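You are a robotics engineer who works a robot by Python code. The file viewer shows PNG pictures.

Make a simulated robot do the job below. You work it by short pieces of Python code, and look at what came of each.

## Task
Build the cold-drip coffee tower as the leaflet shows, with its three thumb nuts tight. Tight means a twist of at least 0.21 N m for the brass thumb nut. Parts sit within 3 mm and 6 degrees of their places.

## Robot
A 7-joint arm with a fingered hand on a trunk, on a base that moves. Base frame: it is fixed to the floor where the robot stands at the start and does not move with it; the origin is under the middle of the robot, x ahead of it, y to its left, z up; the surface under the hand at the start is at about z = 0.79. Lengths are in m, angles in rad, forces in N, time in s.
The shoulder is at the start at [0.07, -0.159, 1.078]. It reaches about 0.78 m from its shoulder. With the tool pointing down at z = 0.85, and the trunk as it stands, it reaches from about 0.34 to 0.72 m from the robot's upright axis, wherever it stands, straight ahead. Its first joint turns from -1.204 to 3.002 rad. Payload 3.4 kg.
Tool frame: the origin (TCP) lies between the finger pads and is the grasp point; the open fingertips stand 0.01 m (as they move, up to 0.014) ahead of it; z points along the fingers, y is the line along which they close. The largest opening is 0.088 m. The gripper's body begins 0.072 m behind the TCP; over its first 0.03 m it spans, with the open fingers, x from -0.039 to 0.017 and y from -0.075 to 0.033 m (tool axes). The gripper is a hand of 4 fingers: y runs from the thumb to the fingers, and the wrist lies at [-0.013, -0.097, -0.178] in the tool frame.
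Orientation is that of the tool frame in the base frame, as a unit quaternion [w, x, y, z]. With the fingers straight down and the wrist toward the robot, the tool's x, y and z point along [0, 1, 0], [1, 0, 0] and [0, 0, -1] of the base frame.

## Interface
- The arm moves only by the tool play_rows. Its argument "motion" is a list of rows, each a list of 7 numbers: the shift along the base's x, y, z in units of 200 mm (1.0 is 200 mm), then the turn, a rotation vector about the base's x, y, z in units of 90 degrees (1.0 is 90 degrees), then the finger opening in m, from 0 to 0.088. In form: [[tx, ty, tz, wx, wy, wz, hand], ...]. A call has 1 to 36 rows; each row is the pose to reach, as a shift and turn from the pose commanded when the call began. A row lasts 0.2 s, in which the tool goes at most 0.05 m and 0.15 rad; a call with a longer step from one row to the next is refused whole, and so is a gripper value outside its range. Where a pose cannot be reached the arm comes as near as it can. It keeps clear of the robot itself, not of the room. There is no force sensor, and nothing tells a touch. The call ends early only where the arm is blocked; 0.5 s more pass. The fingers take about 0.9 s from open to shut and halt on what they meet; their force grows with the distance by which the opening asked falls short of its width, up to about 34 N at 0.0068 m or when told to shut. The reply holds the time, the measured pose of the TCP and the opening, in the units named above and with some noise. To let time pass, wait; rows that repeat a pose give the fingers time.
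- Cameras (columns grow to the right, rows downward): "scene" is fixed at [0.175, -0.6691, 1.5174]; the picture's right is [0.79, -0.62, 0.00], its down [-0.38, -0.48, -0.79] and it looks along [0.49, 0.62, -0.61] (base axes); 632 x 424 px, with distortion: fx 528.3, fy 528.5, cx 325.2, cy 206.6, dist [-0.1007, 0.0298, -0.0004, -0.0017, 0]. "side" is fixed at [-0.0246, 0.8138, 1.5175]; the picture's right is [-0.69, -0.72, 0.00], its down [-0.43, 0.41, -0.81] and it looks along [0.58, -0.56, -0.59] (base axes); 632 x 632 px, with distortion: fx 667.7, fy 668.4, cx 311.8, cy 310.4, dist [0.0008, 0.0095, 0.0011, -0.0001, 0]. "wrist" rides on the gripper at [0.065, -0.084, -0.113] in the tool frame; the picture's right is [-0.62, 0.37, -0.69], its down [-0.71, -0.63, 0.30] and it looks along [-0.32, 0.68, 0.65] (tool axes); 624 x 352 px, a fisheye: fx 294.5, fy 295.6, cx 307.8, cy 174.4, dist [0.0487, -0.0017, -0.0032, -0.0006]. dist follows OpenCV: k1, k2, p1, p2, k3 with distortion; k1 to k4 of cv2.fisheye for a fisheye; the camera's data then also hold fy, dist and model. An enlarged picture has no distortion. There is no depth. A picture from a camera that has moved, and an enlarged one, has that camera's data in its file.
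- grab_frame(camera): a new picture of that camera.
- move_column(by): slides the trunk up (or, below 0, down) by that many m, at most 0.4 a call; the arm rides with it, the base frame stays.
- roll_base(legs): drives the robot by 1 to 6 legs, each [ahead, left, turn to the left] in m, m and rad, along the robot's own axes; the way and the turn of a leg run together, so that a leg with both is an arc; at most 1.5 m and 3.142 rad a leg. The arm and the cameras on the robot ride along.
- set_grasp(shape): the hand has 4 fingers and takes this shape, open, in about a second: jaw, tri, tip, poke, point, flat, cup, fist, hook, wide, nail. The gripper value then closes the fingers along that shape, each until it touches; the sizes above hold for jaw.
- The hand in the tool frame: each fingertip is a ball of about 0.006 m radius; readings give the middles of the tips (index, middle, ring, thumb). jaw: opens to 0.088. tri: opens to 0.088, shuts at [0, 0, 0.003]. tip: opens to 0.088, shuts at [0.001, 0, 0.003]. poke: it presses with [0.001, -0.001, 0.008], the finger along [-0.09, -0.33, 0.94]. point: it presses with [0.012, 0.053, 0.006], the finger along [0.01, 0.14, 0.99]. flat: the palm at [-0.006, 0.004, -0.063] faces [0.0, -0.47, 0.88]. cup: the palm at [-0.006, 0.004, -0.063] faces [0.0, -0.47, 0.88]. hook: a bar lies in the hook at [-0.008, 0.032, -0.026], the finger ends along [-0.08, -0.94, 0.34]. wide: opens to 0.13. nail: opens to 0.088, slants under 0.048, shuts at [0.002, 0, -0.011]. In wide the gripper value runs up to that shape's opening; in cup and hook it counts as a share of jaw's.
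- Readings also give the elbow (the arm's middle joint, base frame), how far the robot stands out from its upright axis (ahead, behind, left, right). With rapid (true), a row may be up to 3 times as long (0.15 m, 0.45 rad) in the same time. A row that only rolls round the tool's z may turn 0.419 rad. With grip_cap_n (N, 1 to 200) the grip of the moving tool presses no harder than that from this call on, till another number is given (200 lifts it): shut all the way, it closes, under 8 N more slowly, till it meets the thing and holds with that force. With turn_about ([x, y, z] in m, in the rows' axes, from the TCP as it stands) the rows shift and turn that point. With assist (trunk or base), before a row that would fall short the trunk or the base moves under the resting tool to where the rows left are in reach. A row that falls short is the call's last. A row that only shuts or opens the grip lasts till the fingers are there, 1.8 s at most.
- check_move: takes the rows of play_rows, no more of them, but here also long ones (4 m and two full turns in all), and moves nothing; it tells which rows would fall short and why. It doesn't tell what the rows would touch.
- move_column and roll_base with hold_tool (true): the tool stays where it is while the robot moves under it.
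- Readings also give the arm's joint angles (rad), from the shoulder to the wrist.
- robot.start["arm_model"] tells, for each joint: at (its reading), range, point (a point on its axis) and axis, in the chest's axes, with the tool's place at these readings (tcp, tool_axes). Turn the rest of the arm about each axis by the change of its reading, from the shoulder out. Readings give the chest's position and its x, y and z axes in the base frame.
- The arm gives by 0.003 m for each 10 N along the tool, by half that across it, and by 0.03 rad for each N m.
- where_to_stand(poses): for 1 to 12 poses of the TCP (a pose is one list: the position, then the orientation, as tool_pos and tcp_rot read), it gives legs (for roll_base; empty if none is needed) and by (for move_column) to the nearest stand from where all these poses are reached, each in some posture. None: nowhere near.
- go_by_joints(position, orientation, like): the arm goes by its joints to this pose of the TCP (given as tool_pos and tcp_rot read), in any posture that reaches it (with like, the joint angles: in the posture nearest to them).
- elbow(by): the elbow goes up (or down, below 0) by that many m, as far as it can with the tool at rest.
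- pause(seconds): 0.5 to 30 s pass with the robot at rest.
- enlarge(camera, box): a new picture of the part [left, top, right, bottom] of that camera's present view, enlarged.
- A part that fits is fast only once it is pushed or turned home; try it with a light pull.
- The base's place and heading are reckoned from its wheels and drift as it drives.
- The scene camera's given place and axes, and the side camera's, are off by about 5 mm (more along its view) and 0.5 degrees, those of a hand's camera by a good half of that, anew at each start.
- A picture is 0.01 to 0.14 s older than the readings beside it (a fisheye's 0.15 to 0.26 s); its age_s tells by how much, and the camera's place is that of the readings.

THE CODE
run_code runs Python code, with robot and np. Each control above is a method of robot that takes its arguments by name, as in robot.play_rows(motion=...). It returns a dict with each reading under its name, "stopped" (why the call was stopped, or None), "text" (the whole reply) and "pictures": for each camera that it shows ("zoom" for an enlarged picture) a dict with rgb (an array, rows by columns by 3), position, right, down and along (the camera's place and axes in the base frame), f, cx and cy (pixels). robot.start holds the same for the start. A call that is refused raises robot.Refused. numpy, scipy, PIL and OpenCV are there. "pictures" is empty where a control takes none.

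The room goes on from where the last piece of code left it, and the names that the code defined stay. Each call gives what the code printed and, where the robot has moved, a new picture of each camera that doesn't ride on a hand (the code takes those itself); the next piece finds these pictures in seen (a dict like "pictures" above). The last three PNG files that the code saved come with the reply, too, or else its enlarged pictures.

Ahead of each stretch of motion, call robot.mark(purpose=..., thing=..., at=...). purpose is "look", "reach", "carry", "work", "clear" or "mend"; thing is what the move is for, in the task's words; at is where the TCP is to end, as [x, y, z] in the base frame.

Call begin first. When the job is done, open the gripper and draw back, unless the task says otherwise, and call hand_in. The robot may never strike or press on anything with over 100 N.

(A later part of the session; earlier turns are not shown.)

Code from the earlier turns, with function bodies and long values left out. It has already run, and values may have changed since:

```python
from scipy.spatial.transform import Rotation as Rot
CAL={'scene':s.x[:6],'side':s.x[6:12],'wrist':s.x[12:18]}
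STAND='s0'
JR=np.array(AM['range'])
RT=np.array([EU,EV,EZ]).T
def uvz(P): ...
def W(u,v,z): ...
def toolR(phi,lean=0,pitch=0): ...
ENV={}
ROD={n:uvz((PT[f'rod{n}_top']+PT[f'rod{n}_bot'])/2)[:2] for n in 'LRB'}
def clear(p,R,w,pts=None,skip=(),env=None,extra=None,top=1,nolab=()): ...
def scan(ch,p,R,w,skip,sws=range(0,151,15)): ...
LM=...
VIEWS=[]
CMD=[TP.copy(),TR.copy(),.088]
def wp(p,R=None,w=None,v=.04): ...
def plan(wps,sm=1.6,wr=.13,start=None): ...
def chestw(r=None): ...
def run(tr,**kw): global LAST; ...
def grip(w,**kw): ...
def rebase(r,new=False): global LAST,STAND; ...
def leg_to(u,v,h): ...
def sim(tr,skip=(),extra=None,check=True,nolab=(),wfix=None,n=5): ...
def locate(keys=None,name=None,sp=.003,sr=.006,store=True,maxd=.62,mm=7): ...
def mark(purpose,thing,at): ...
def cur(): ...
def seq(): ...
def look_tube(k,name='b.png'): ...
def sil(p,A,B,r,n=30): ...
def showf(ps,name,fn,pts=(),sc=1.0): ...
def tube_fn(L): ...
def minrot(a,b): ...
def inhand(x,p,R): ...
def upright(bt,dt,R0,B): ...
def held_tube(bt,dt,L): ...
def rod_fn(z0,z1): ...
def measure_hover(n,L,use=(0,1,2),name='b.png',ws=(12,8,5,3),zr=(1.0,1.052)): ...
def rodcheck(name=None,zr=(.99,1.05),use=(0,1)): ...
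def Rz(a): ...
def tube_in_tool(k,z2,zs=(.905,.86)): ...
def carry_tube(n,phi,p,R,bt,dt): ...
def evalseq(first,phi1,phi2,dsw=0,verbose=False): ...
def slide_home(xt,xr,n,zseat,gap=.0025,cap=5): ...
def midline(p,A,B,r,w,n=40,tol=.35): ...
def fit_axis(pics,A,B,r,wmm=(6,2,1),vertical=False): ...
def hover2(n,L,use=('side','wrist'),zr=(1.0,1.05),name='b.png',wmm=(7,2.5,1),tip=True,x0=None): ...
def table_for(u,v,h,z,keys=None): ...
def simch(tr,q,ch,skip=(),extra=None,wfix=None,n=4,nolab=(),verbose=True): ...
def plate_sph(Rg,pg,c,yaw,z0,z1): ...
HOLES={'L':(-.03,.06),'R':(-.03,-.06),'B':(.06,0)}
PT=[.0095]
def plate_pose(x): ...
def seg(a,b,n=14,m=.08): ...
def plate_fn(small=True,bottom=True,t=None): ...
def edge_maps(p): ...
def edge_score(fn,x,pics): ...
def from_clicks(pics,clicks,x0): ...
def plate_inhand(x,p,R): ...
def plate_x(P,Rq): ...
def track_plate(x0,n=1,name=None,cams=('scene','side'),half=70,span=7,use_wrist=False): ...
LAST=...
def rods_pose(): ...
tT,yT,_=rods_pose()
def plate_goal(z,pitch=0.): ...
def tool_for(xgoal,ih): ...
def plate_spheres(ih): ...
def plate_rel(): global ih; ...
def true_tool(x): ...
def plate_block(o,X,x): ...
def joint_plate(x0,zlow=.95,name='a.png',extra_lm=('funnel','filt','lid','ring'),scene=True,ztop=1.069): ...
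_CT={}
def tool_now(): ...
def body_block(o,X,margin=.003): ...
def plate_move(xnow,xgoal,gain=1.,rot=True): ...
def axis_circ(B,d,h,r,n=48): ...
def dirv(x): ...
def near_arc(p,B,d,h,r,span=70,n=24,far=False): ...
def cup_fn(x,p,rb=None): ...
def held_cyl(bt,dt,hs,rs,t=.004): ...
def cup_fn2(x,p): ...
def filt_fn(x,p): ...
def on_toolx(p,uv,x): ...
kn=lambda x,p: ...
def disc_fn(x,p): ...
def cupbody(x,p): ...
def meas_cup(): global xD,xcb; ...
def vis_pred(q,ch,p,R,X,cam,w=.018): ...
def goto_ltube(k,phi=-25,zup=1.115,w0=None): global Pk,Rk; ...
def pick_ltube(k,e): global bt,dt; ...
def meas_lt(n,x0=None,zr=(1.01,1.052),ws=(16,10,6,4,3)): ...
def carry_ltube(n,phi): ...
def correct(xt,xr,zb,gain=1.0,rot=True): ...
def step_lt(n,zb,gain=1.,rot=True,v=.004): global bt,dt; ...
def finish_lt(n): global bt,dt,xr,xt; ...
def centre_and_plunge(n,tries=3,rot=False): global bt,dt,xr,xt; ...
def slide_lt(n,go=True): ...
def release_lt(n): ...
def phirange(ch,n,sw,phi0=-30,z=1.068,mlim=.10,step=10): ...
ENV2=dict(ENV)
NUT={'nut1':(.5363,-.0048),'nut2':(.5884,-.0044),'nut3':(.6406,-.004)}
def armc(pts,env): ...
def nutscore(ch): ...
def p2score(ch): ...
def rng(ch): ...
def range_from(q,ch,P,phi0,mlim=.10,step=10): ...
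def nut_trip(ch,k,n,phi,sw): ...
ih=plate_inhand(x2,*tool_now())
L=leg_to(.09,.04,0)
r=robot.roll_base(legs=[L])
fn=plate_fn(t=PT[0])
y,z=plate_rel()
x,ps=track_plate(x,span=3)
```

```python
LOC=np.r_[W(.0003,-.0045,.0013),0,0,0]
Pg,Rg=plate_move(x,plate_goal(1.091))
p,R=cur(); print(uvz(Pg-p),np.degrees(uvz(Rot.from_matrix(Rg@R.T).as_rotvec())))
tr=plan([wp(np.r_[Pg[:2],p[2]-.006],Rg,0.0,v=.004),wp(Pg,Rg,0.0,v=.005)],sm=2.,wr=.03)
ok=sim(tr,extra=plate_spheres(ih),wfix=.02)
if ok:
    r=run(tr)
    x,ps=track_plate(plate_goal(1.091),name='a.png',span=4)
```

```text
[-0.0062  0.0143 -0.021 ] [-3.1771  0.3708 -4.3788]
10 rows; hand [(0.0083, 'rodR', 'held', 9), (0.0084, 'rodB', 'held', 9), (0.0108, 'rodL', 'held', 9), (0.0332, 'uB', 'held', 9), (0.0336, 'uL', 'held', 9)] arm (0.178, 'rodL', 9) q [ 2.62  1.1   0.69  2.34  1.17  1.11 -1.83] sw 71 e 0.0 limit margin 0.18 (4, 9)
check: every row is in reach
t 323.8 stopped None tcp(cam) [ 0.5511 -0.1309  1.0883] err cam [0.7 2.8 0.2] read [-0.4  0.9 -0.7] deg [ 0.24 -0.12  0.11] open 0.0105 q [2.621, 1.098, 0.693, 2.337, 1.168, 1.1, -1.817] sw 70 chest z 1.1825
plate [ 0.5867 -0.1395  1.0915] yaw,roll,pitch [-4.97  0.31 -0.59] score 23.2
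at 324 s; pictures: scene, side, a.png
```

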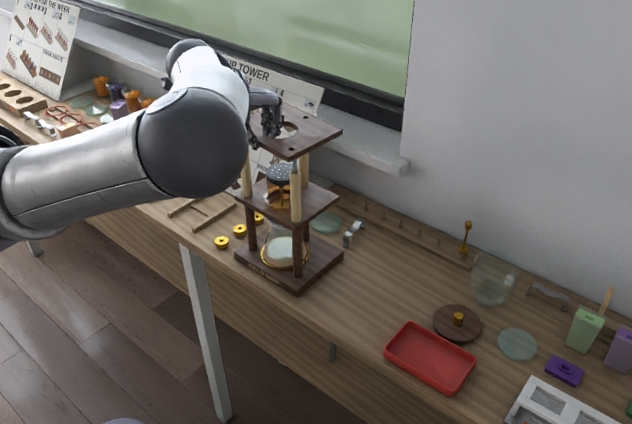

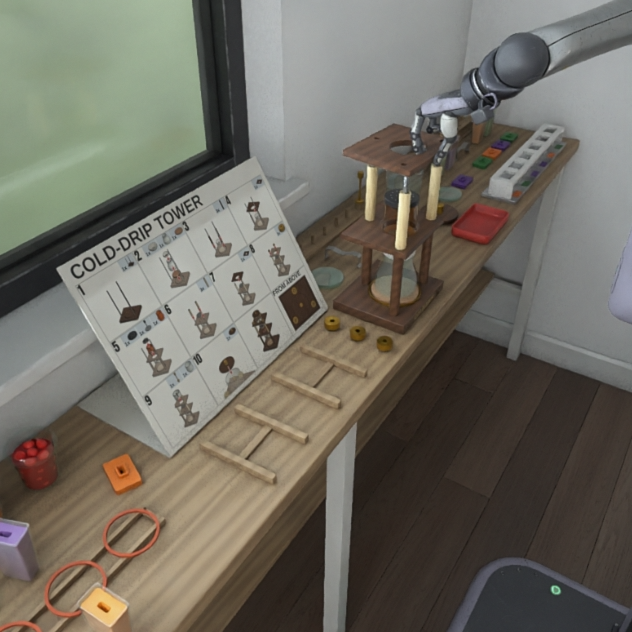

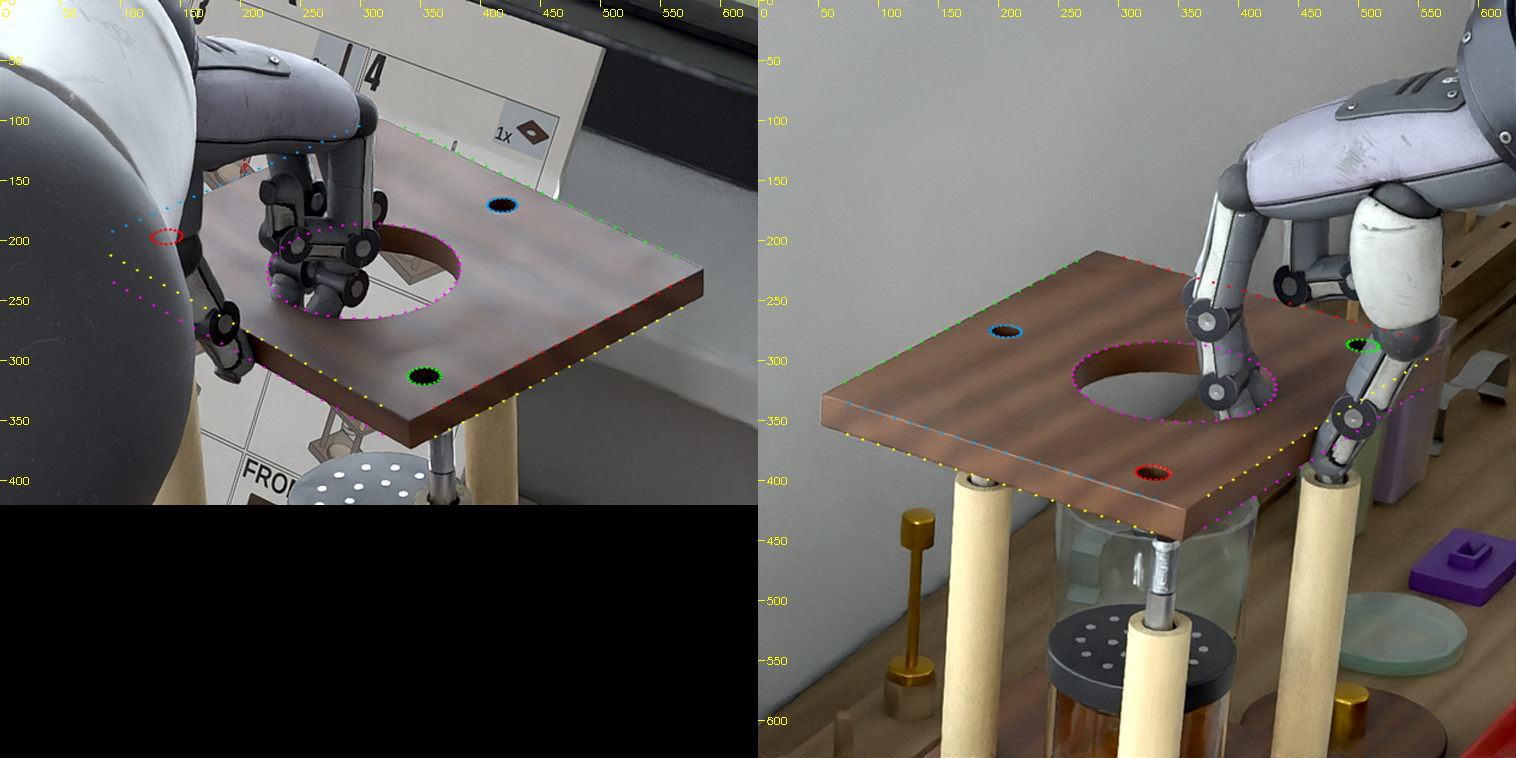

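```python
def inh(x):
    p,R=tool_now(); a=plate_inhand(x,p+LOC[:3],R); 
    yaw=np.degrees(np.arctan2((R[:,1]@RT)[1],(R[:,1]@RT)[0]))
    print('in hand',np.round(a[0]*1e3,1),'plate-hand yaw',round(float(np.degrees(x[3])-yaw),2),'tips',np.round(np.array(LAST['fingertips'])[[0,1,3]]*1e3,1).tolist()); return a
def holes(x):
    P,Rq=plate_pose(x); o={}
    for k,h in HOLES.items(): o[k]=np.round((uvz(P+Rq@np.array([h[0],h[1],-PT[0]]))-np.r_[ROD[k],1.073])*1e3,1).tolist()
    print('hole bottom - rod top',o)
ih=inh(x); holes(x)
Pg,Rg=plate_move(x,plate_goal(1.087))
p,R=cur(); print(uvz(Pg-p),np.degrees(uvz(Rot.from_matrix(Rg@R.T).as_rotvec())))
tr=plan([wp(Pg,Rg,0.0,v=.002)],sm=2.,wr=.02)
r=run(tr,grip_cap_n=11)
x,ps=track_plate(plate_goal(1.087),name='a.png',span=6); ih=inh(x); holes(x)
```

```text
in hand [-2.  35.4  2.9] plate-hand yaw -1.71 tips [[8.5, 9.1, 3.1], [-6.8, 10.3, 3.8], [2.3, -17.8, 3.8]]
hole bottom - rod top {'L': [5.9, 0.3, 8.8], 'R': [-5.6, 0.7, 8.1], 'B': [-0.5, -7.8, 9.4]}
[-0.     -0.0011 -0.0042] [-0.287   0.5997  5.4273]
t 325.5 stopped None tcp(cam) [ 0.5504 -0.1347  1.0844] err cam [0.1 0.1 0.5] read [1.6 0.6 0.7] deg [-0.03 -0.    0.11] open 0.0111 q [2.63, 1.143, 0.674, 2.325, 1.192, 1.042, -1.96] sw 72 chest z 1.1825
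plate [ 0.587  -0.1345  1.0867] yaw,roll,pitch [ 6.68 -1.99  1.31] score 23.0
in hand [ 3.4 36.3  3.3] plate-hand yaw 4.43 tips [[8.5, 9.1, 3.1], [-6.0, 11.0, 3.0], [-0.7, -17.7, 2.9]]
hole bottom - rod top {'L': [-6.2, -1.4, 2.5], 'R': [6.7, -0.5, 6.7], 'B': [-0.7, 8.9, 2.6]}
at 325 s; pictures: scene, side, a.png
```

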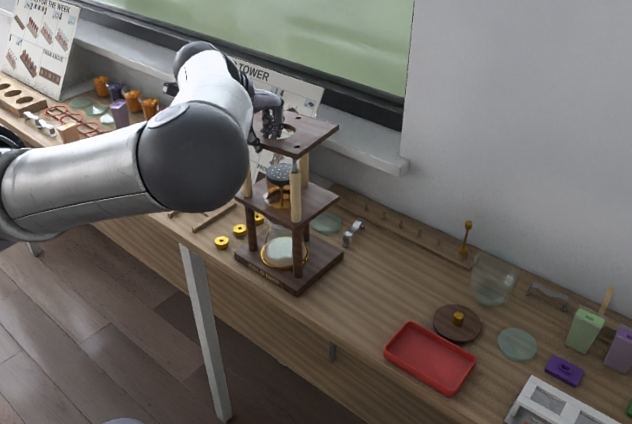

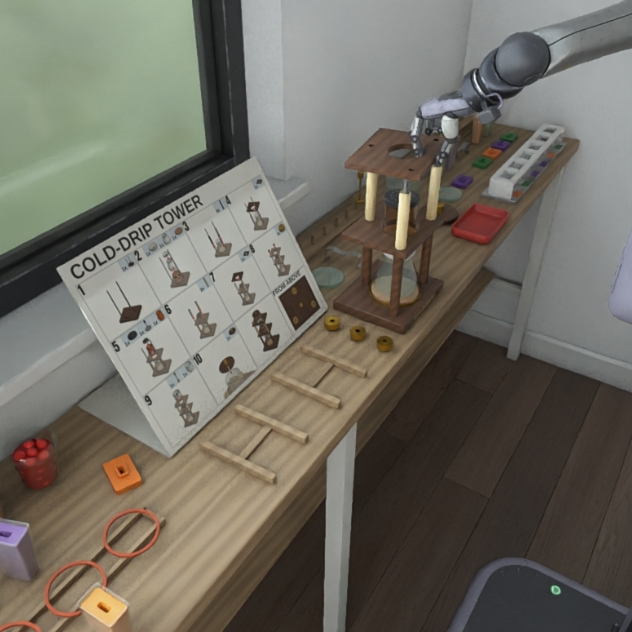

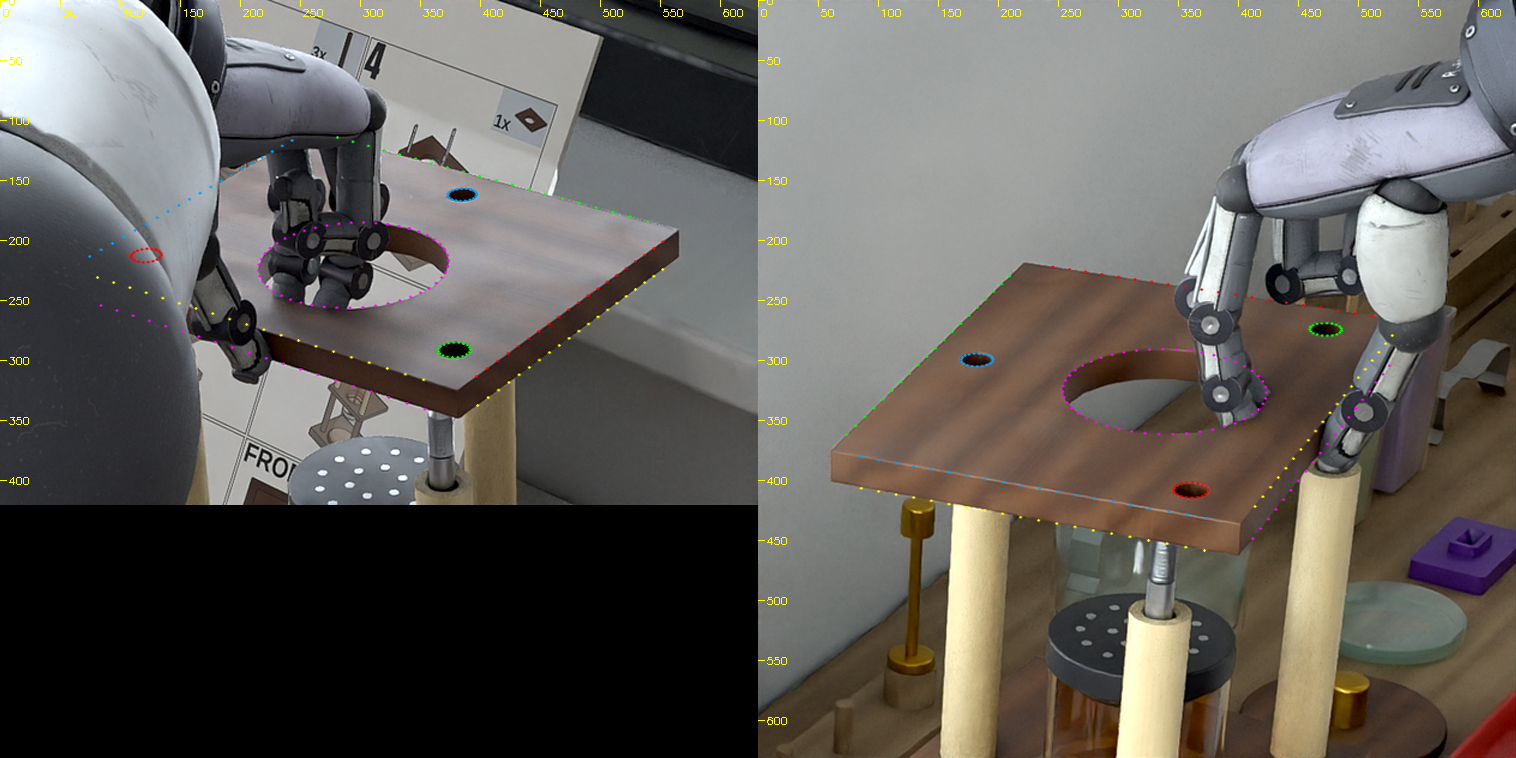

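```python
for s in(2.0,.6):
    r=robot.pause(seconds=s); LAST=r
    x,ps=track_plate(plate_goal(1.087),span=7); ih=inh(x); holes(x); print(r['time'],r['opening'])
```

```text
plate [ 0.5874 -0.135   1.0869] yaw,roll,pitch [ 5.9  -1.64  1.38] score 23.2
in hand [ 2.9 36.6  3.3] plate-hand yaw 3.65 tips [[8.5, 9.1, 3.1], [-6.0, 11.0, 3.0], [0.0, -17.9, 2.4]]
hole bottom - rod top {'L': [-5.0, -1.4, 3.1], 'R': [6.2, -0.7, 6.6], 'B': [-0.2, 7.6, 2.7]}
327.5 0.0115
plate [ 0.5874 -0.135   1.0869] yaw,roll,pitch [ 5.9  -1.62  1.38] score 23.2
in hand [ 2.9 36.6  3.3] plate-hand yaw 3.66 tips [[8.5, 9.1, 3.1], [-6.0, 11.0, 3.0], [0.0, -17.9, 2.4]]
hole bottom - rod top {'L': [-5.0, -1.4, 3.1], 'R': [6.2, -0.7, 6.5], 'B': [-0.2, 7.6, 2.7]}
328.1 0.0115
at 328 s; pictures: scene, side, 1764_zoom.png, 1767_zoom.png, 1768_zoom.png
```

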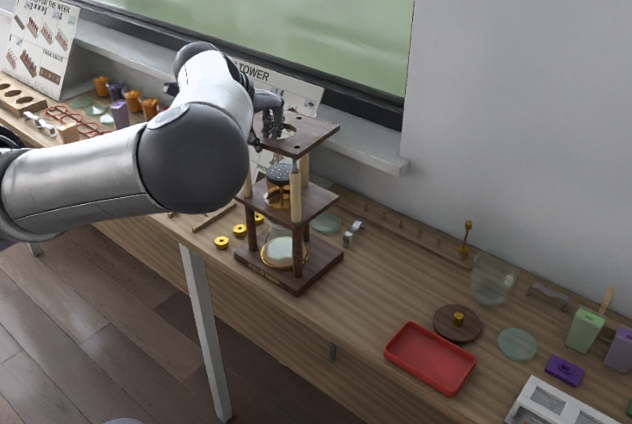

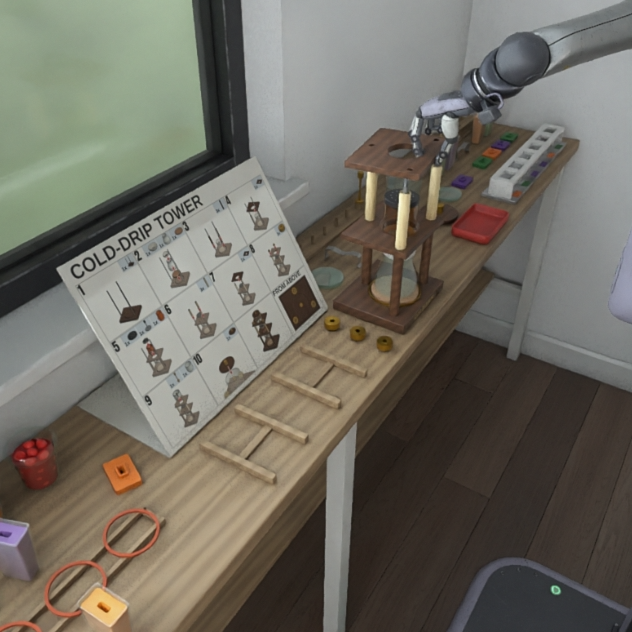

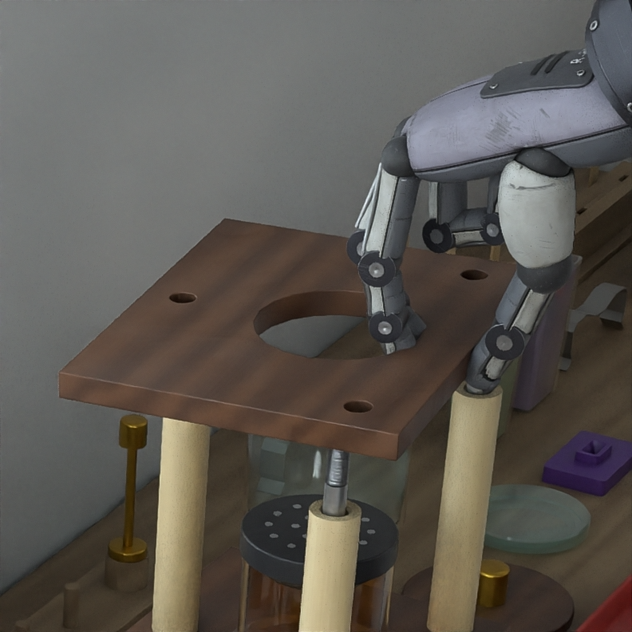

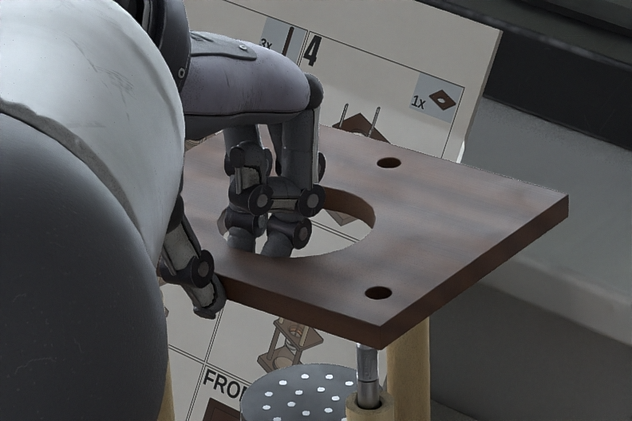

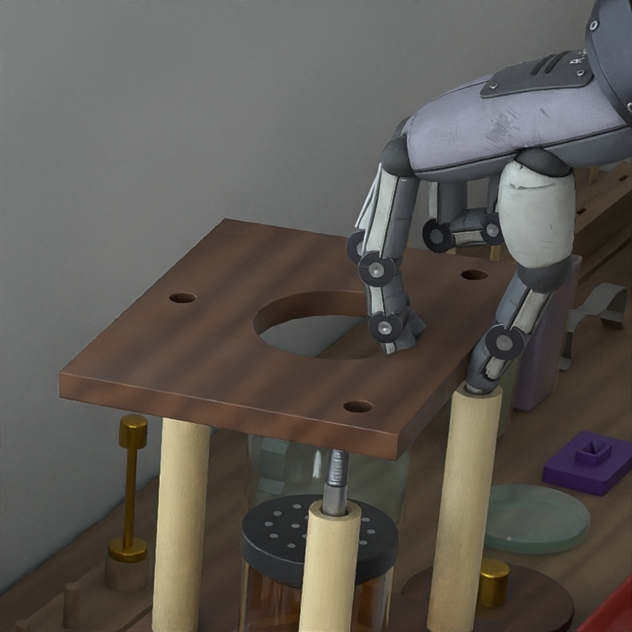

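```python
Pg,Rg=plate_move(x,plate_goal(1.0865))
p,R=cur(); print(uvz(Pg-p),np.degrees(uvz(Rot.from_matrix(Rg@R.T).as_rotvec())))
tr=plan([wp(Pg,Rg,0.0,v=.002)],sm=2.,wr=.02)
r=run(tr)
x,ps=track_plate(plate_goal(1.0865),name='a.png',span=4); ih=inh(x); holes(x)
```

```text
[-0.0007  0.0014 -0.0013] [ 1.6958 -1.285  -5.4438]
t 329.9 stopped None tcp(cam) [ 0.5504 -0.1337  1.0835] err cam [ 0.9 -0.4  0.9] read [0.9 0.6 0.8] deg [-0.06  0.22  0.28] open 0.0115 q [2.62, 1.126, 0.677, 2.349, 1.141, 1.084, -1.813] sw 71 chest z 1.1825
plate [ 0.5865 -0.1387  1.0854] yaw,roll,pitch [-1.94  1.25  0.59] score 23.0
in hand [ 1.6 35.5  4.4] plate-hand yaw 1.31 tips [[8.5, 9.1, 3.1], [-7.5, 9.8, 4.4], [1.0, -17.8, 2.9]]
hole bottom - rod top {'L': [2.3, -0.2, 4.3], 'R': [-2.9, -0.1, 1.6], 'B': [-0.7, -3.8, 2.0]}
at 330 s; pictures: scene, side, a.png
```

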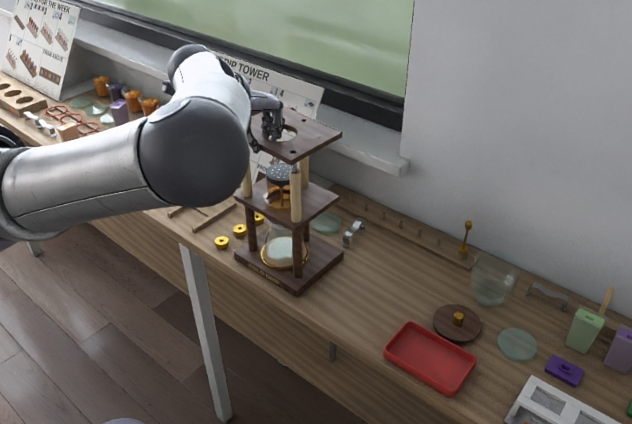

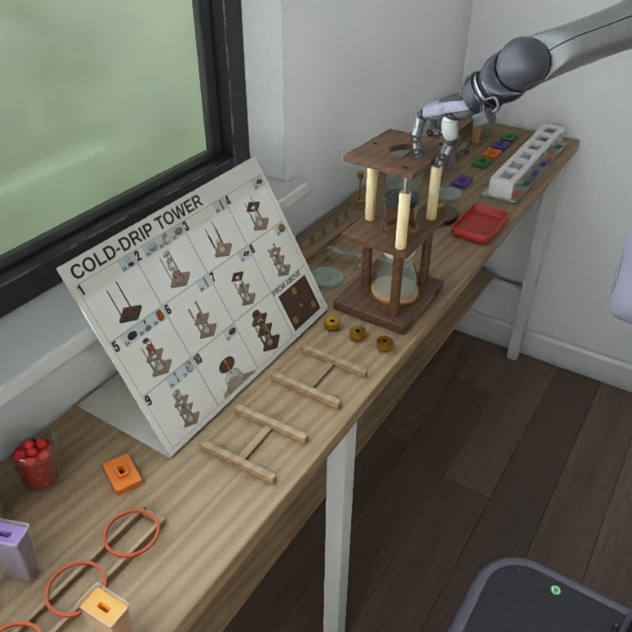

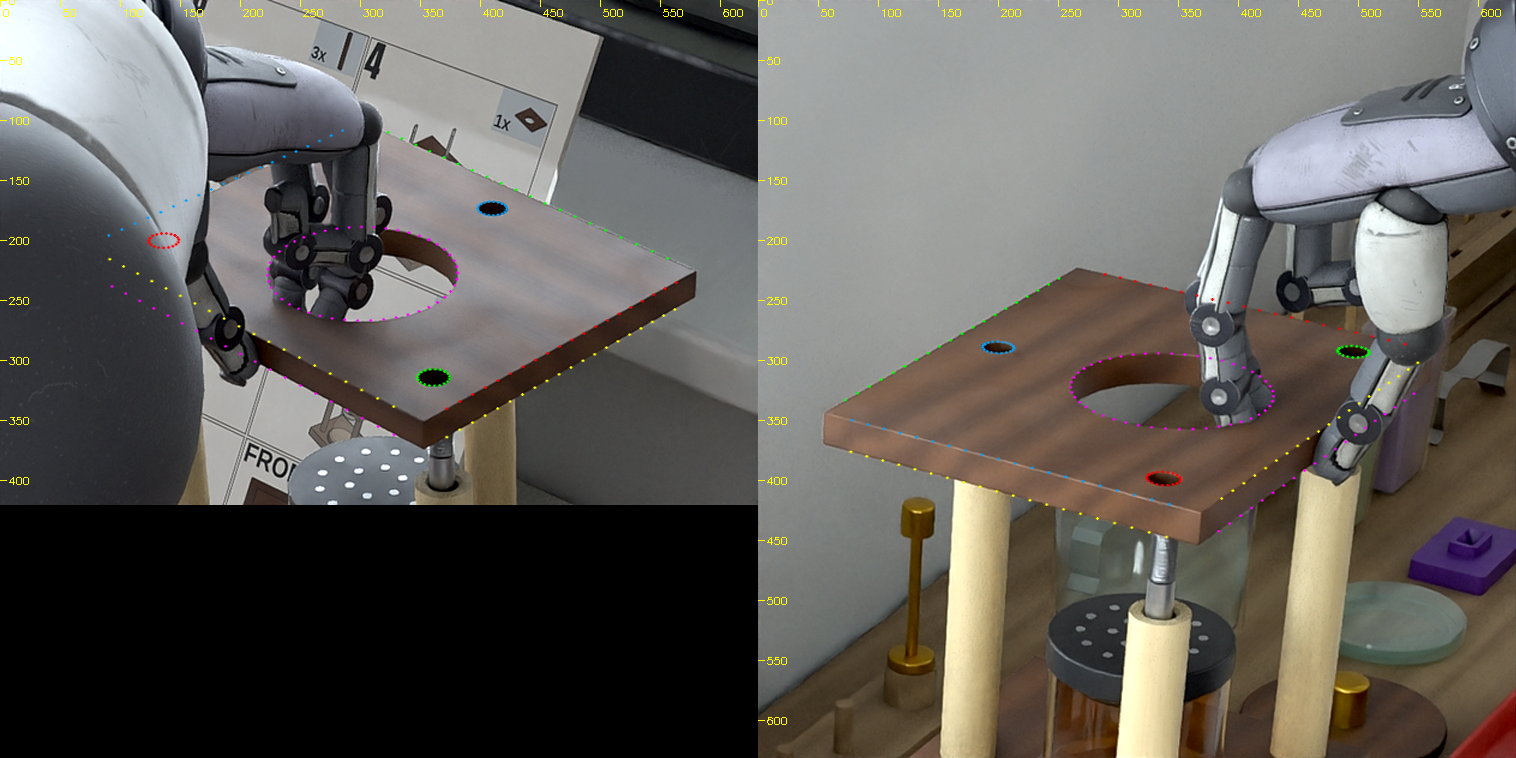

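```python
r=robot.pause(seconds=1.2); LAST=r
x,ps=track_plate(x,span=3); ih=inh(x); holes(x); print(r['time'],r['opening'])
```

```text
plate [ 0.5866 -0.1377  1.0854] yaw,roll,pitch [0.92 1.32 0.86] score 23.0
in hand [ 2.7 35.5  4.5] plate-hand yaw 4.21 tips [[8.5, 9.1, 3.1], [-7.1, 11.4, 3.7], [0.2, -18.3, 2.7]]
hole bottom - rod top {'L': [-0.7, -0.6, 4.5], 'R': [0.0, -0.6, 1.7], 'B': [-0.6, 0.3, 1.7]}
331.1 0.0114
at 331 s; pictures: scene, side, 1778_zoom.png, 1779_zoom.png
```

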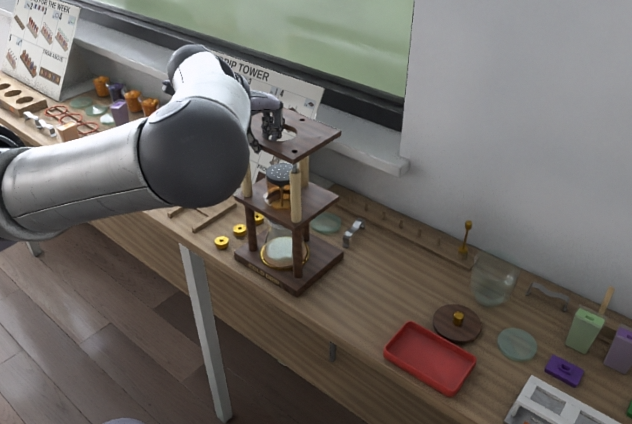

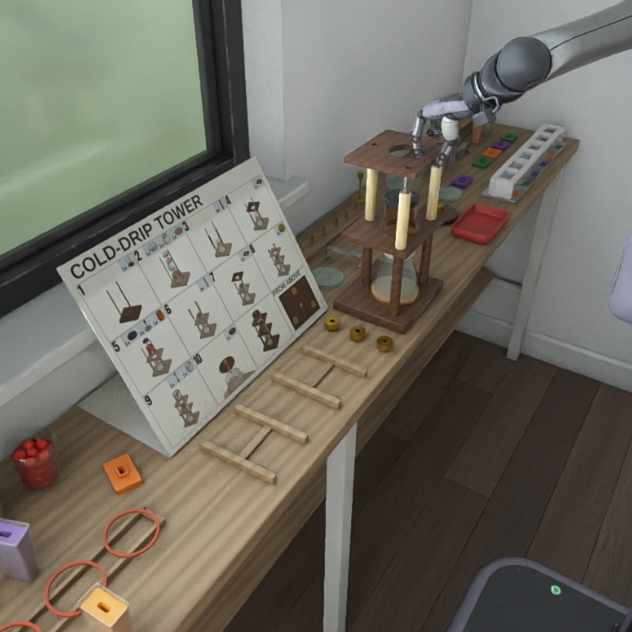

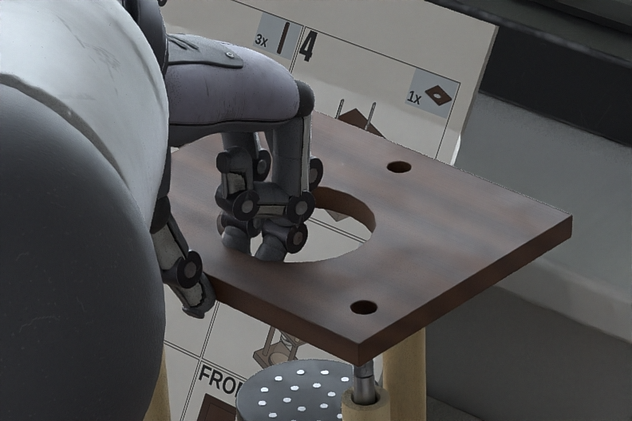

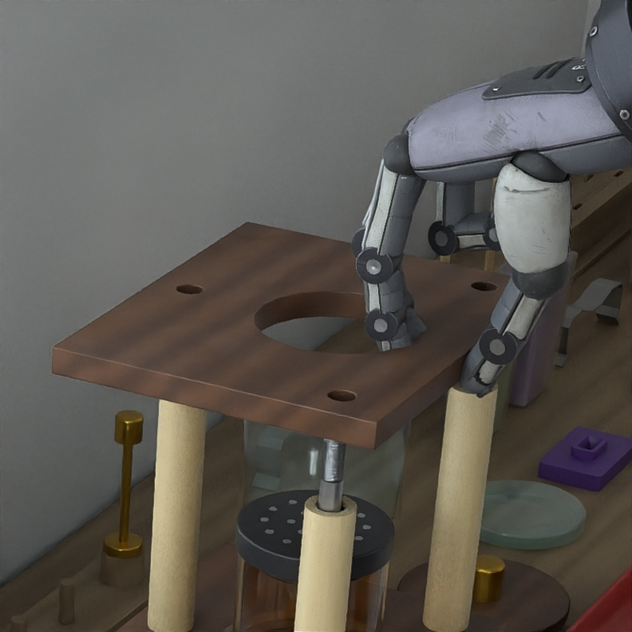

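```python
p,R=cur()
tr=plan([wp(p+W(.0003,.0003,-.008),R,0.0,v=.002)],sm=1.)
r=run(tr)
x0=x.copy(); x0[2]-=.008
x,ps=track_plate(x0,name='a.png',span=3); ih=inh(x); holes(x)
```

```text
t 332.4 stopped None tcp(cam) [ 0.5503 -0.1319  1.0762] err cam [0.4 1.1 1.7] read [0.4 0.6 1. ] deg [-0.15  0.2   0.26] open 0.0115 q [2.601, 1.122, 0.667, 2.354, 1.11, 1.073, -1.789] sw 71 chest z 1.1825
plate [ 0.5871 -0.1372  1.0777] yaw,roll,pitch [-0.26  1.64  0.84] score 22.6
in hand [ 1.3 36.1  5. ] plate-hand yaw 3.0 tips [[8.5, 9.1, 3.1], [-7.1, 11.4, 3.7], [0.2, -18.3, 2.7]]
hole bottom - rod top {'L': [1.0, 0.5, -2.9], 'R': [-0.7, 0.6, -6.4], 'B': [-0.1, -0.4, -6.0]}
at 332 s; pictures: scene, side, a.png
```

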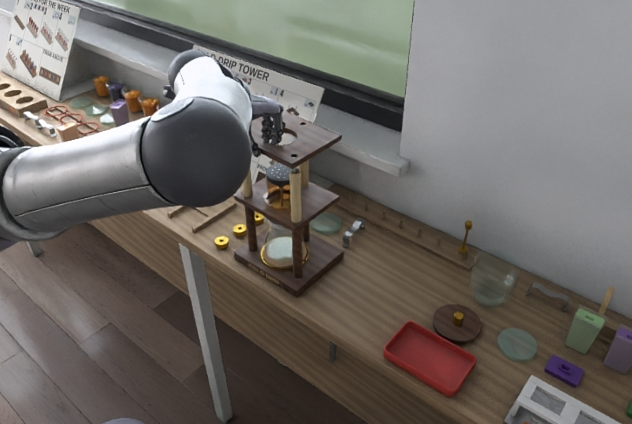

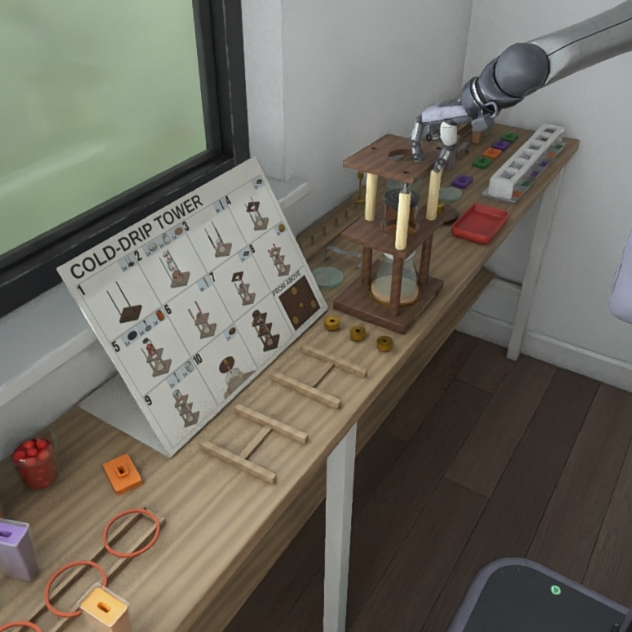

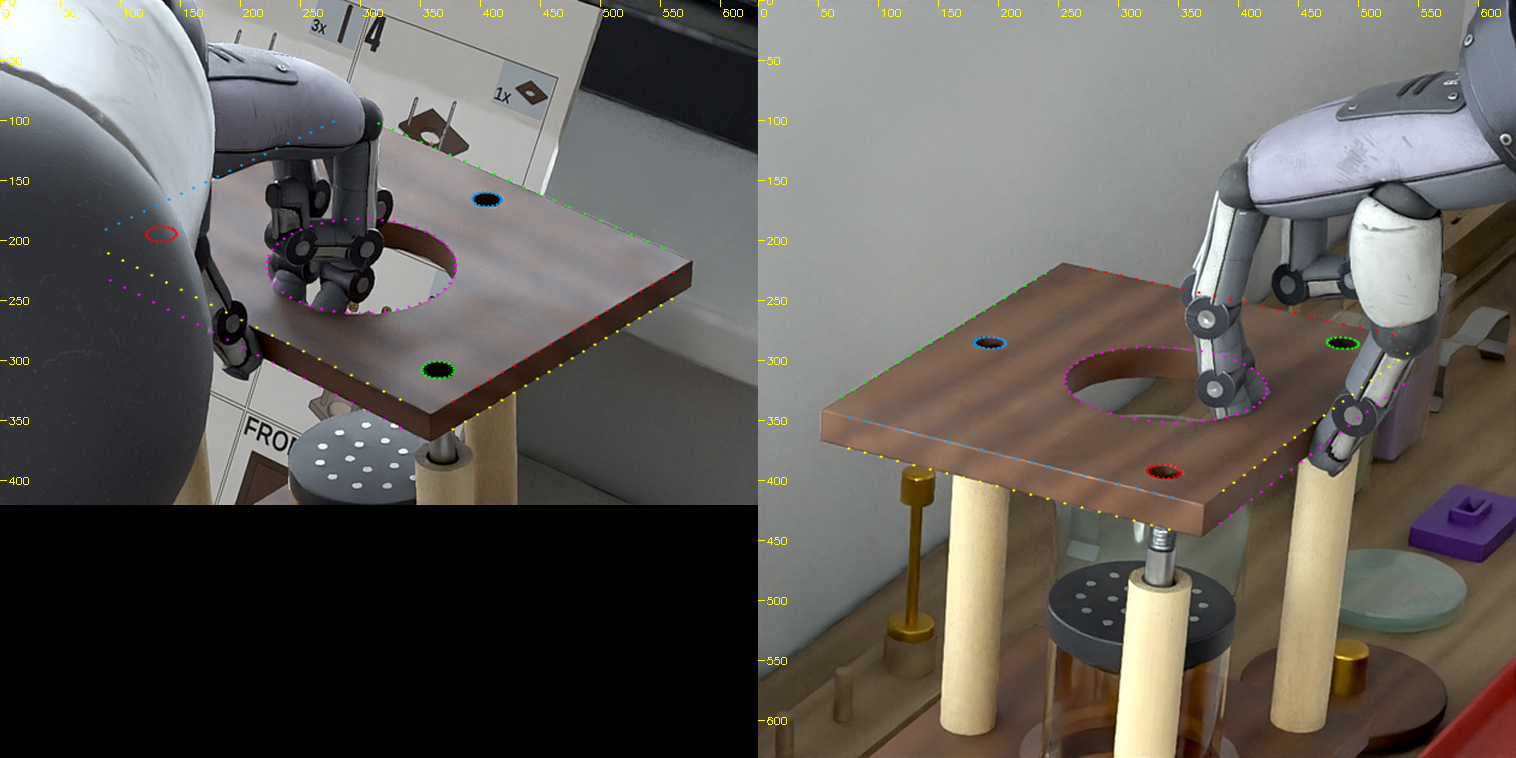

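```python
xg=plate_goal(1.0555); xg[3]=(x[3]+yT)/2; xg[:2]=(x[:2]+tT)/2
Pg,Rg=plate_move(x,xg)
p,R=cur(); print(uvz(Pg-p),np.degrees(uvz(Rot.from_matrix(Rg@R.T).as_rotvec())))
tr=plan([wp(p+(Pg-p)*.4,Rg,0.0,v=.004),wp(Pg,Rg,0.0,v=.004)],sm=1.4)
r=run(tr)
x,ps=track_plate(plate_goal(1.0558),name='a.png',span=2); ih=inh(x); holes(x)
```

```text
[-0.0001 -0.0002 -0.0228] [-1.6439 -0.8386  0.3574]
t 334.3 stopped None tcp(cam) [ 0.5508 -0.1321  1.0539] err cam [1.  1.2 2.1] read [0.9 1.2 1.1] deg [ 0.08 -0.12 -0.03] open 0.0115 q [2.546, 1.107, 0.635, 2.386, 0.977, 1.068, -1.703] sw 69 chest z 1.1825
plate [ 0.5865 -0.1365  1.0564] yaw,roll,pitch [-0.05  0.27 -0.29] score 20.8
in hand [ 2.1 35.1  4.5] plate-hand yaw 2.93 tips [[8.5, 9.1, 3.1], [-7.1, 11.4, 3.7], [0.2, -18.3, 2.7]]
hole bottom - rod top {'L': [0.4, 0.9, -26.2], 'R': [-0.8, 0.9, -26.8], 'B': [-0.5, 0.3, -26.1]}
at 334 s; pictures: scene, side, a.png
```

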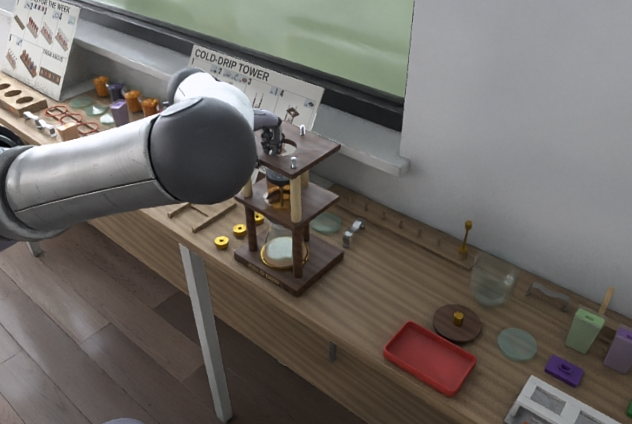

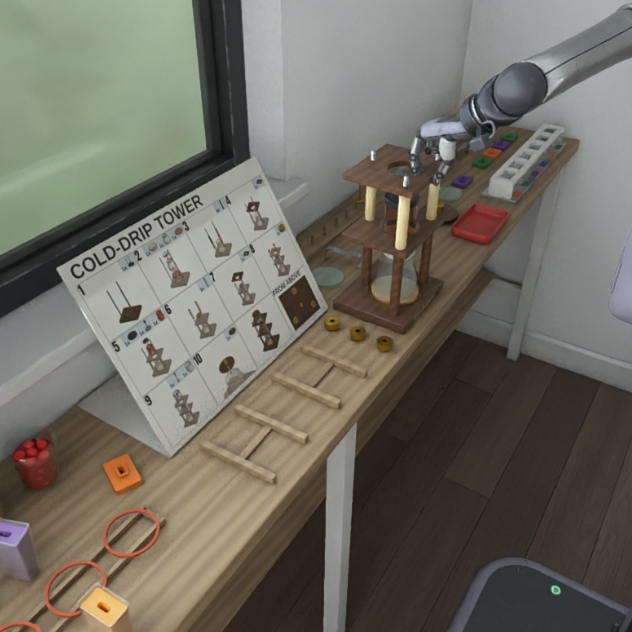

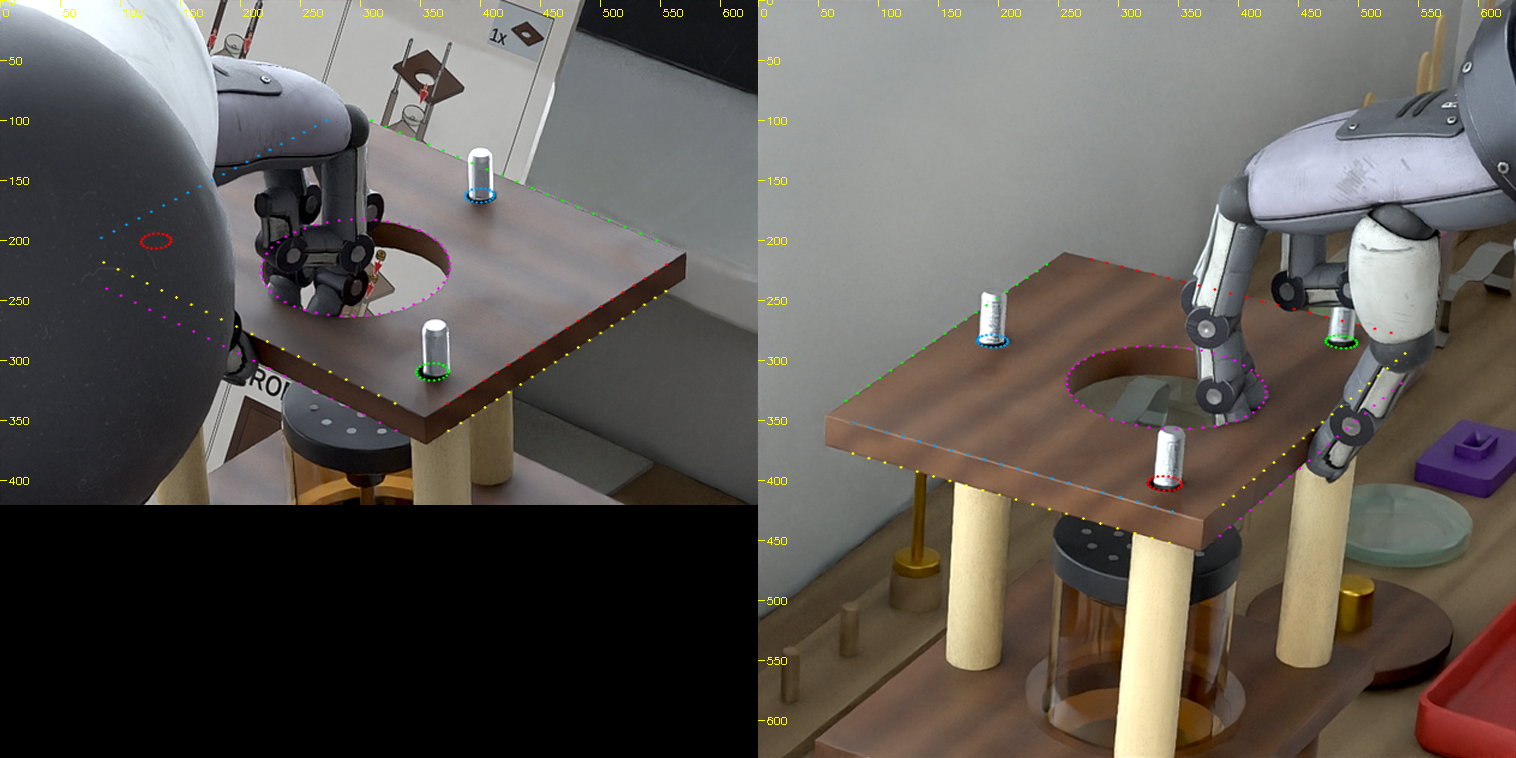

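```python
ENV['plate2']=ENV2['plate2']; ENV['rails2']=ENV2['rails2']; print(ENV['plate2'],ENV['plate1'],ENV['base'])
ch=chestw()
for k in ('nut1','nut2','nut3'):
    for phi in(-30,-45,-55,-65,-75,-90):
        P=W(*NUT[k],.804); print(k,phi,scan(ch,P,toolR(phi),.04,(),sws=range(0,91,10)),clear(P,toolR(phi),.04,skip=(k,'table'),top=2))
for n in 'RLB':
    print(n,[(sw,phirange(ch,n,sw)) for sw in(20,40,60,70,80)])
print(JR)
```

```text
('b', array([ 0.536, -0.213,  1.045]), array([ 0.663, -0.061,  1.056])) ('b', array([ 0.537, -0.213,  0.935]), array([ 0.663, -0.062,  0.946])) ('b', array([ 0.525, -0.221,  0.79 ]), array([ 0.669 , -0.054 ,  0.8096]))
nut1 -30   -  94  80  66  56  49  48  53  59  66  [(0.0051, 'nut2', 'index'), (0.0182, 'base', 'middle')]
nut1 -45   -  99  86  71  56  46  40  43  49  56  [(0.0107, 'nut2', 'index'), (0.0131, 'base', 'middle')]
nut1 -55   -   -  89  72  57  44  36  36  42  49  [(0.0107, 'base', 'middle'), (0.0153, 'nut2', 'index')]
nut1 -65   -   -  89  72  56  42  32  30  35  41  [(0.0093, 'base', 'middle'), (0.0202, 'nut2', 'index')]
nut1 -75   -   -  88  71  54  39  28  25  28  34  [(0.0088, 'base', 'middle'), (0.0224, 'tL', 'middle')]
nut1 -90   -   -  82  66  49  34  22  17  20  24  [(0.0098, 'base', 'middle'), (0.0245, 'tL', 'index')]
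nut2 -30   -  64  52  39  29  22  21  24  27  32  [(0.0052, 'nut3', 'index'), (0.0106, 'nut1', 'thumb')]
nut2 -45   -  75  61  46  33  22  17  18  21  26  [(0.0108, 'nut3', 'index'), (0.0135, 'base', 'middle')]
nut2 -55   -  79  65  50  35  22  15  14  17  21  [(0.0111, 'base', 'middle'), (0.0154, 'nut3', 'index')]
nut2 -65   -  82  67  52  36  22  13  10  13  17  [(0.0097, 'base', 'middle'), (0.0202, 'nut3', 'index')]
nut2 -75   -   -  68  52  36  22  12   7   9  13  [(0.0092, 'base', 'middle'), (0.0252, 'nut3', 'index')]
nut2 -90   -   -  65  50  35  20   9   4   4   7  [(0.0102, 'base', 'middle'), (0.0259, 'nut1', 'ring')]
nut3 -30   -  41  28  16   4  -3  -5  -5  -3   0  [(0.0014, 'leaf', 'index'), (0.0107, 'nut2', 'thumb')]
nut3 -45   -  55  41  27  14   2  -4  -4  -3   0  [(0.0039, 'leaf', 'index'), (0.0139, 'base', 'middle')]
nut3 -55   -  61  47  33  19   6  -2  -4  -3   0  [(0.0063, 'leaf', 'index'), (0.0115, 'base', 'middle')]
nut3 -65   -  65  51  37  23  10   0  -3  -3   0  [(0.0092, 'leaf', 'index'), (0.0101, 'base', 'middle')]
nut3 -75   -  66  53  39  26  13   3  -1  -1   0  [(0.0095, 'base', 'middle'), (0.0126, 'leaf', 'index')]
nut3 -90   -   -  52  40  29  19  11   7   6   7  [(0.0106, 'base', 'middle'), (0.0117, 'leaf', 'cam')]
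R [(20, None), (40, None), (60, [(20, 7), (-200, 5)]), (70, [(20, 7), (-140, 6)]), (80, [(20, 7), (-90, 6)])]
L [(20, [(30, 7), (-130, 5)]), (40, [(30, 7), (-160, 5)]), (60, [(40, 7), (-120, 6)]), (70, [(40, 7), (-80, 6)]), (80, [(40, 7), (-50, 6)])]
B [(20, [(20, 7), (-140, 6)]), (40, [(20, 7), (-130, 6)]), (60, [(20, 7), (-110, 6)]), (70, [(20, 7), (-90, 6)]), (80, [(20, 7), (-70, 6)])]
[[-1.1519  2.9671]
 [-0.4014  2.5656]
 [-2.5656  2.5656]
 [ 0.0349  2.5133]
 [-2.8623  2.8623]
 [-2.0071  2.0071]
 [-3.002   3.002 ]]
at 334 s; pictures: none, as the robot has not moved
```

```python
p,R=cur()
# use the three nuts and the plate to correct the stand's offset
off=W(.0003,-.0040,0); 
Rn=toolR(-48); Pn=W(*NUT['nut1'],.804)-Rn@np.array([0,-.001,0]); Ph=Pn+[0,0,.03]
wps=[wp(p+[0,0,.035],R,.036,v=.02),wp(W(.522,-.075,1.10),toolR(-25),.04,v=.05),wp(W(.520,.008,1.075),Rn,.042,v=.05),wp(W(.528,.004,.90),Rn,.042,v=.05),wp(Ph,Rn,.042,v=.03)]
CMD2=CMD[2]; CMD[2]=.036
tr=plan(wps,sm=2.); ok=sim(tr,skip=('nut1',)); ok=sim(tr[4:],skip=('nut1',),check=False); CMD[2]=CMD2
```

```text
16 rows; hand [(-0.0054, 'plate2', 'middle', 0), (0.0139, 'rodL', 'middle', 6), (0.0194, 'plate1', 'palm', 13), (0.0211, 'tL', 'middle', 15), (0.0243, 'base', 'middle', 15)] arm (0.066, 'rodL', 15) q [ 1.87  0.06  0.64  1.85  1.26  1.19 -0.44] sw 41 e 0.0001 limit margin 0.13 (4, 0)
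check: every row is in reach
12 rows; hand [(0.0139, 'rodL', 'middle', 2), (0.0194, 'plate1', 'palm', 9), (0.0211, 'tL', 'middle', 11), (0.022, 'plate2', 'middle', 3), (0.0243, 'base', 'middle', 11)] arm (0.064, 'rodL', 11) q [ 1.86  0.07  0.66  1.85  1.25  1.2  -0.44] sw 42 e 0.0001 limit margin 0.19 (4, 0)
at 334 s; pictures: scene, side
```

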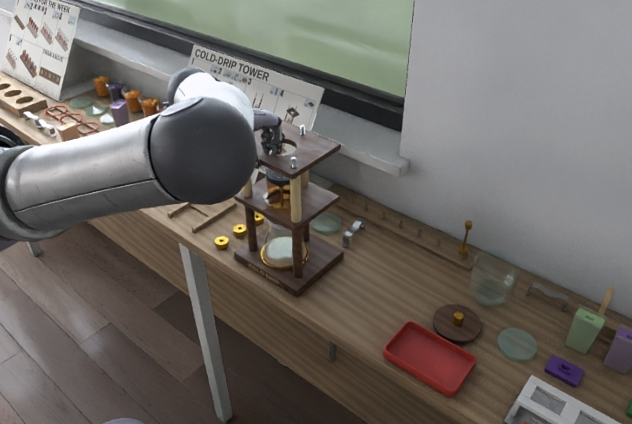

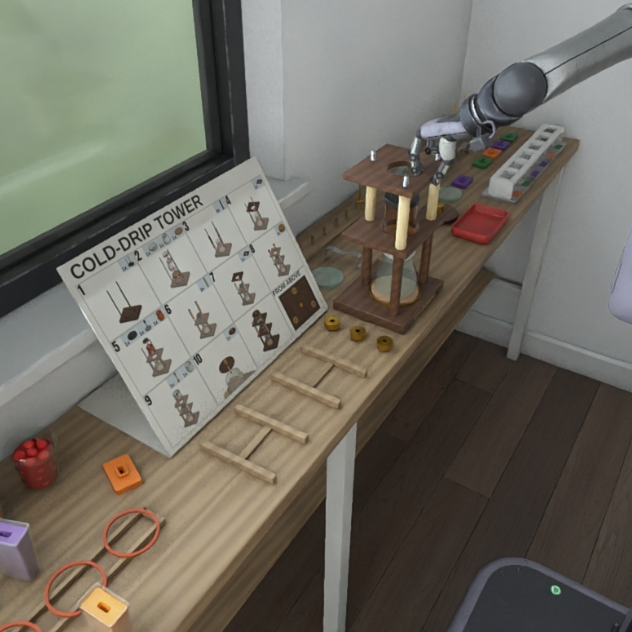

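```python
a=cur()[0]; CAL[STAND][:2]+=off[:2]; _CT.clear(); LOC=np.zeros(6); print(uvz(cur()[0]-a))
p,R=cur()
mark('clear','second plate',p+[0,0,.035])
r=grip(.036)
wps=[wp(p+[0,0,.04],R,.036,v=.02),wp(W(.518,-.085,1.108),toolR(-22),.04,v=.05),wp(W(.516,.010,1.08),Rn,.042,v=.05),wp(W(.526,.006,.90),Rn,.042,v=.05),wp(Ph,Rn,.042,v=.03)]
tr=plan(wps,sm=2.); ok=sim(tr[3:],skip=('nut1',),check=False)
r=run(tr[:3]) if False else None
mark('reach','brass thumb nut',Pn)
r=run(tr)
b=locate(keys=['nut1','nut2','nut3'],name='c.png',sp=.004,sr=.004,mm=10,store=False)
x,ps=track_plate(plate_goal(1.0558),name='a.png',span=2); holes(x)
```

```text
[ 0.0003 -0.004   0.    ]
t 335.8 stopped None tcp(cam) [ 0.5502 -0.136   1.0529] err cam [0.2 1.3 1.1] read [-0.3  1.8 -0.2] deg [ 0.03 -0.14 -0.06] open 0.0353 q [2.543, 1.105, 0.634, 2.386, 0.972, 1.068, -1.7] sw 69 chest z 1.1825
14 rows; hand [(0.0198, 'plate1', 'palm', 11), (0.0207, 'rodL', 'index', 3), (0.0211, 'tL', 'middle', 13), (0.0243, 'base', 'middle', 13), (0.0257, 'nut2', 'index', 13)] arm (0.068, 'rodL', 13) q [ 1.88  0.03  0.63  1.84  1.28  1.17 -0.43] sw 39 e 0.0001 limit margin 0.16 (4, 0)
t 339.7 stopped None tcp(cam) [ 0.5366 -0.0039  0.8352] err cam [-0.4  1.6  1.2] read [-0.4  2.3  0.5] deg [-0.18  0.13  0.22] open 0.0414 q [1.88, 0.024, 0.639, 1.841, 1.283, 1.175, -0.435] sw 40 chest z 1.1837
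locate: tcp off (u,v,z) mm [ 0.3 -1.3  1.2] rot deg [-0.   -0.05 -0.08] sd [0.7 0.7 0.7] {'nut1': 0.0, 'nut2': 0.0, 'nut3': 0.1}
plate [ 0.5864 -0.1367  1.0562] yaw,roll,pitch [-0.01  0.11  0.03] score 20.9
hole bottom - rod top {'L': [0.2, 0.7, -26.5], 'R': [-0.9, 0.7, -26.7], 'B': [-0.6, 0.1, -26.6]}
at 340 s; pictures: scene, side, c.png, a.png
```

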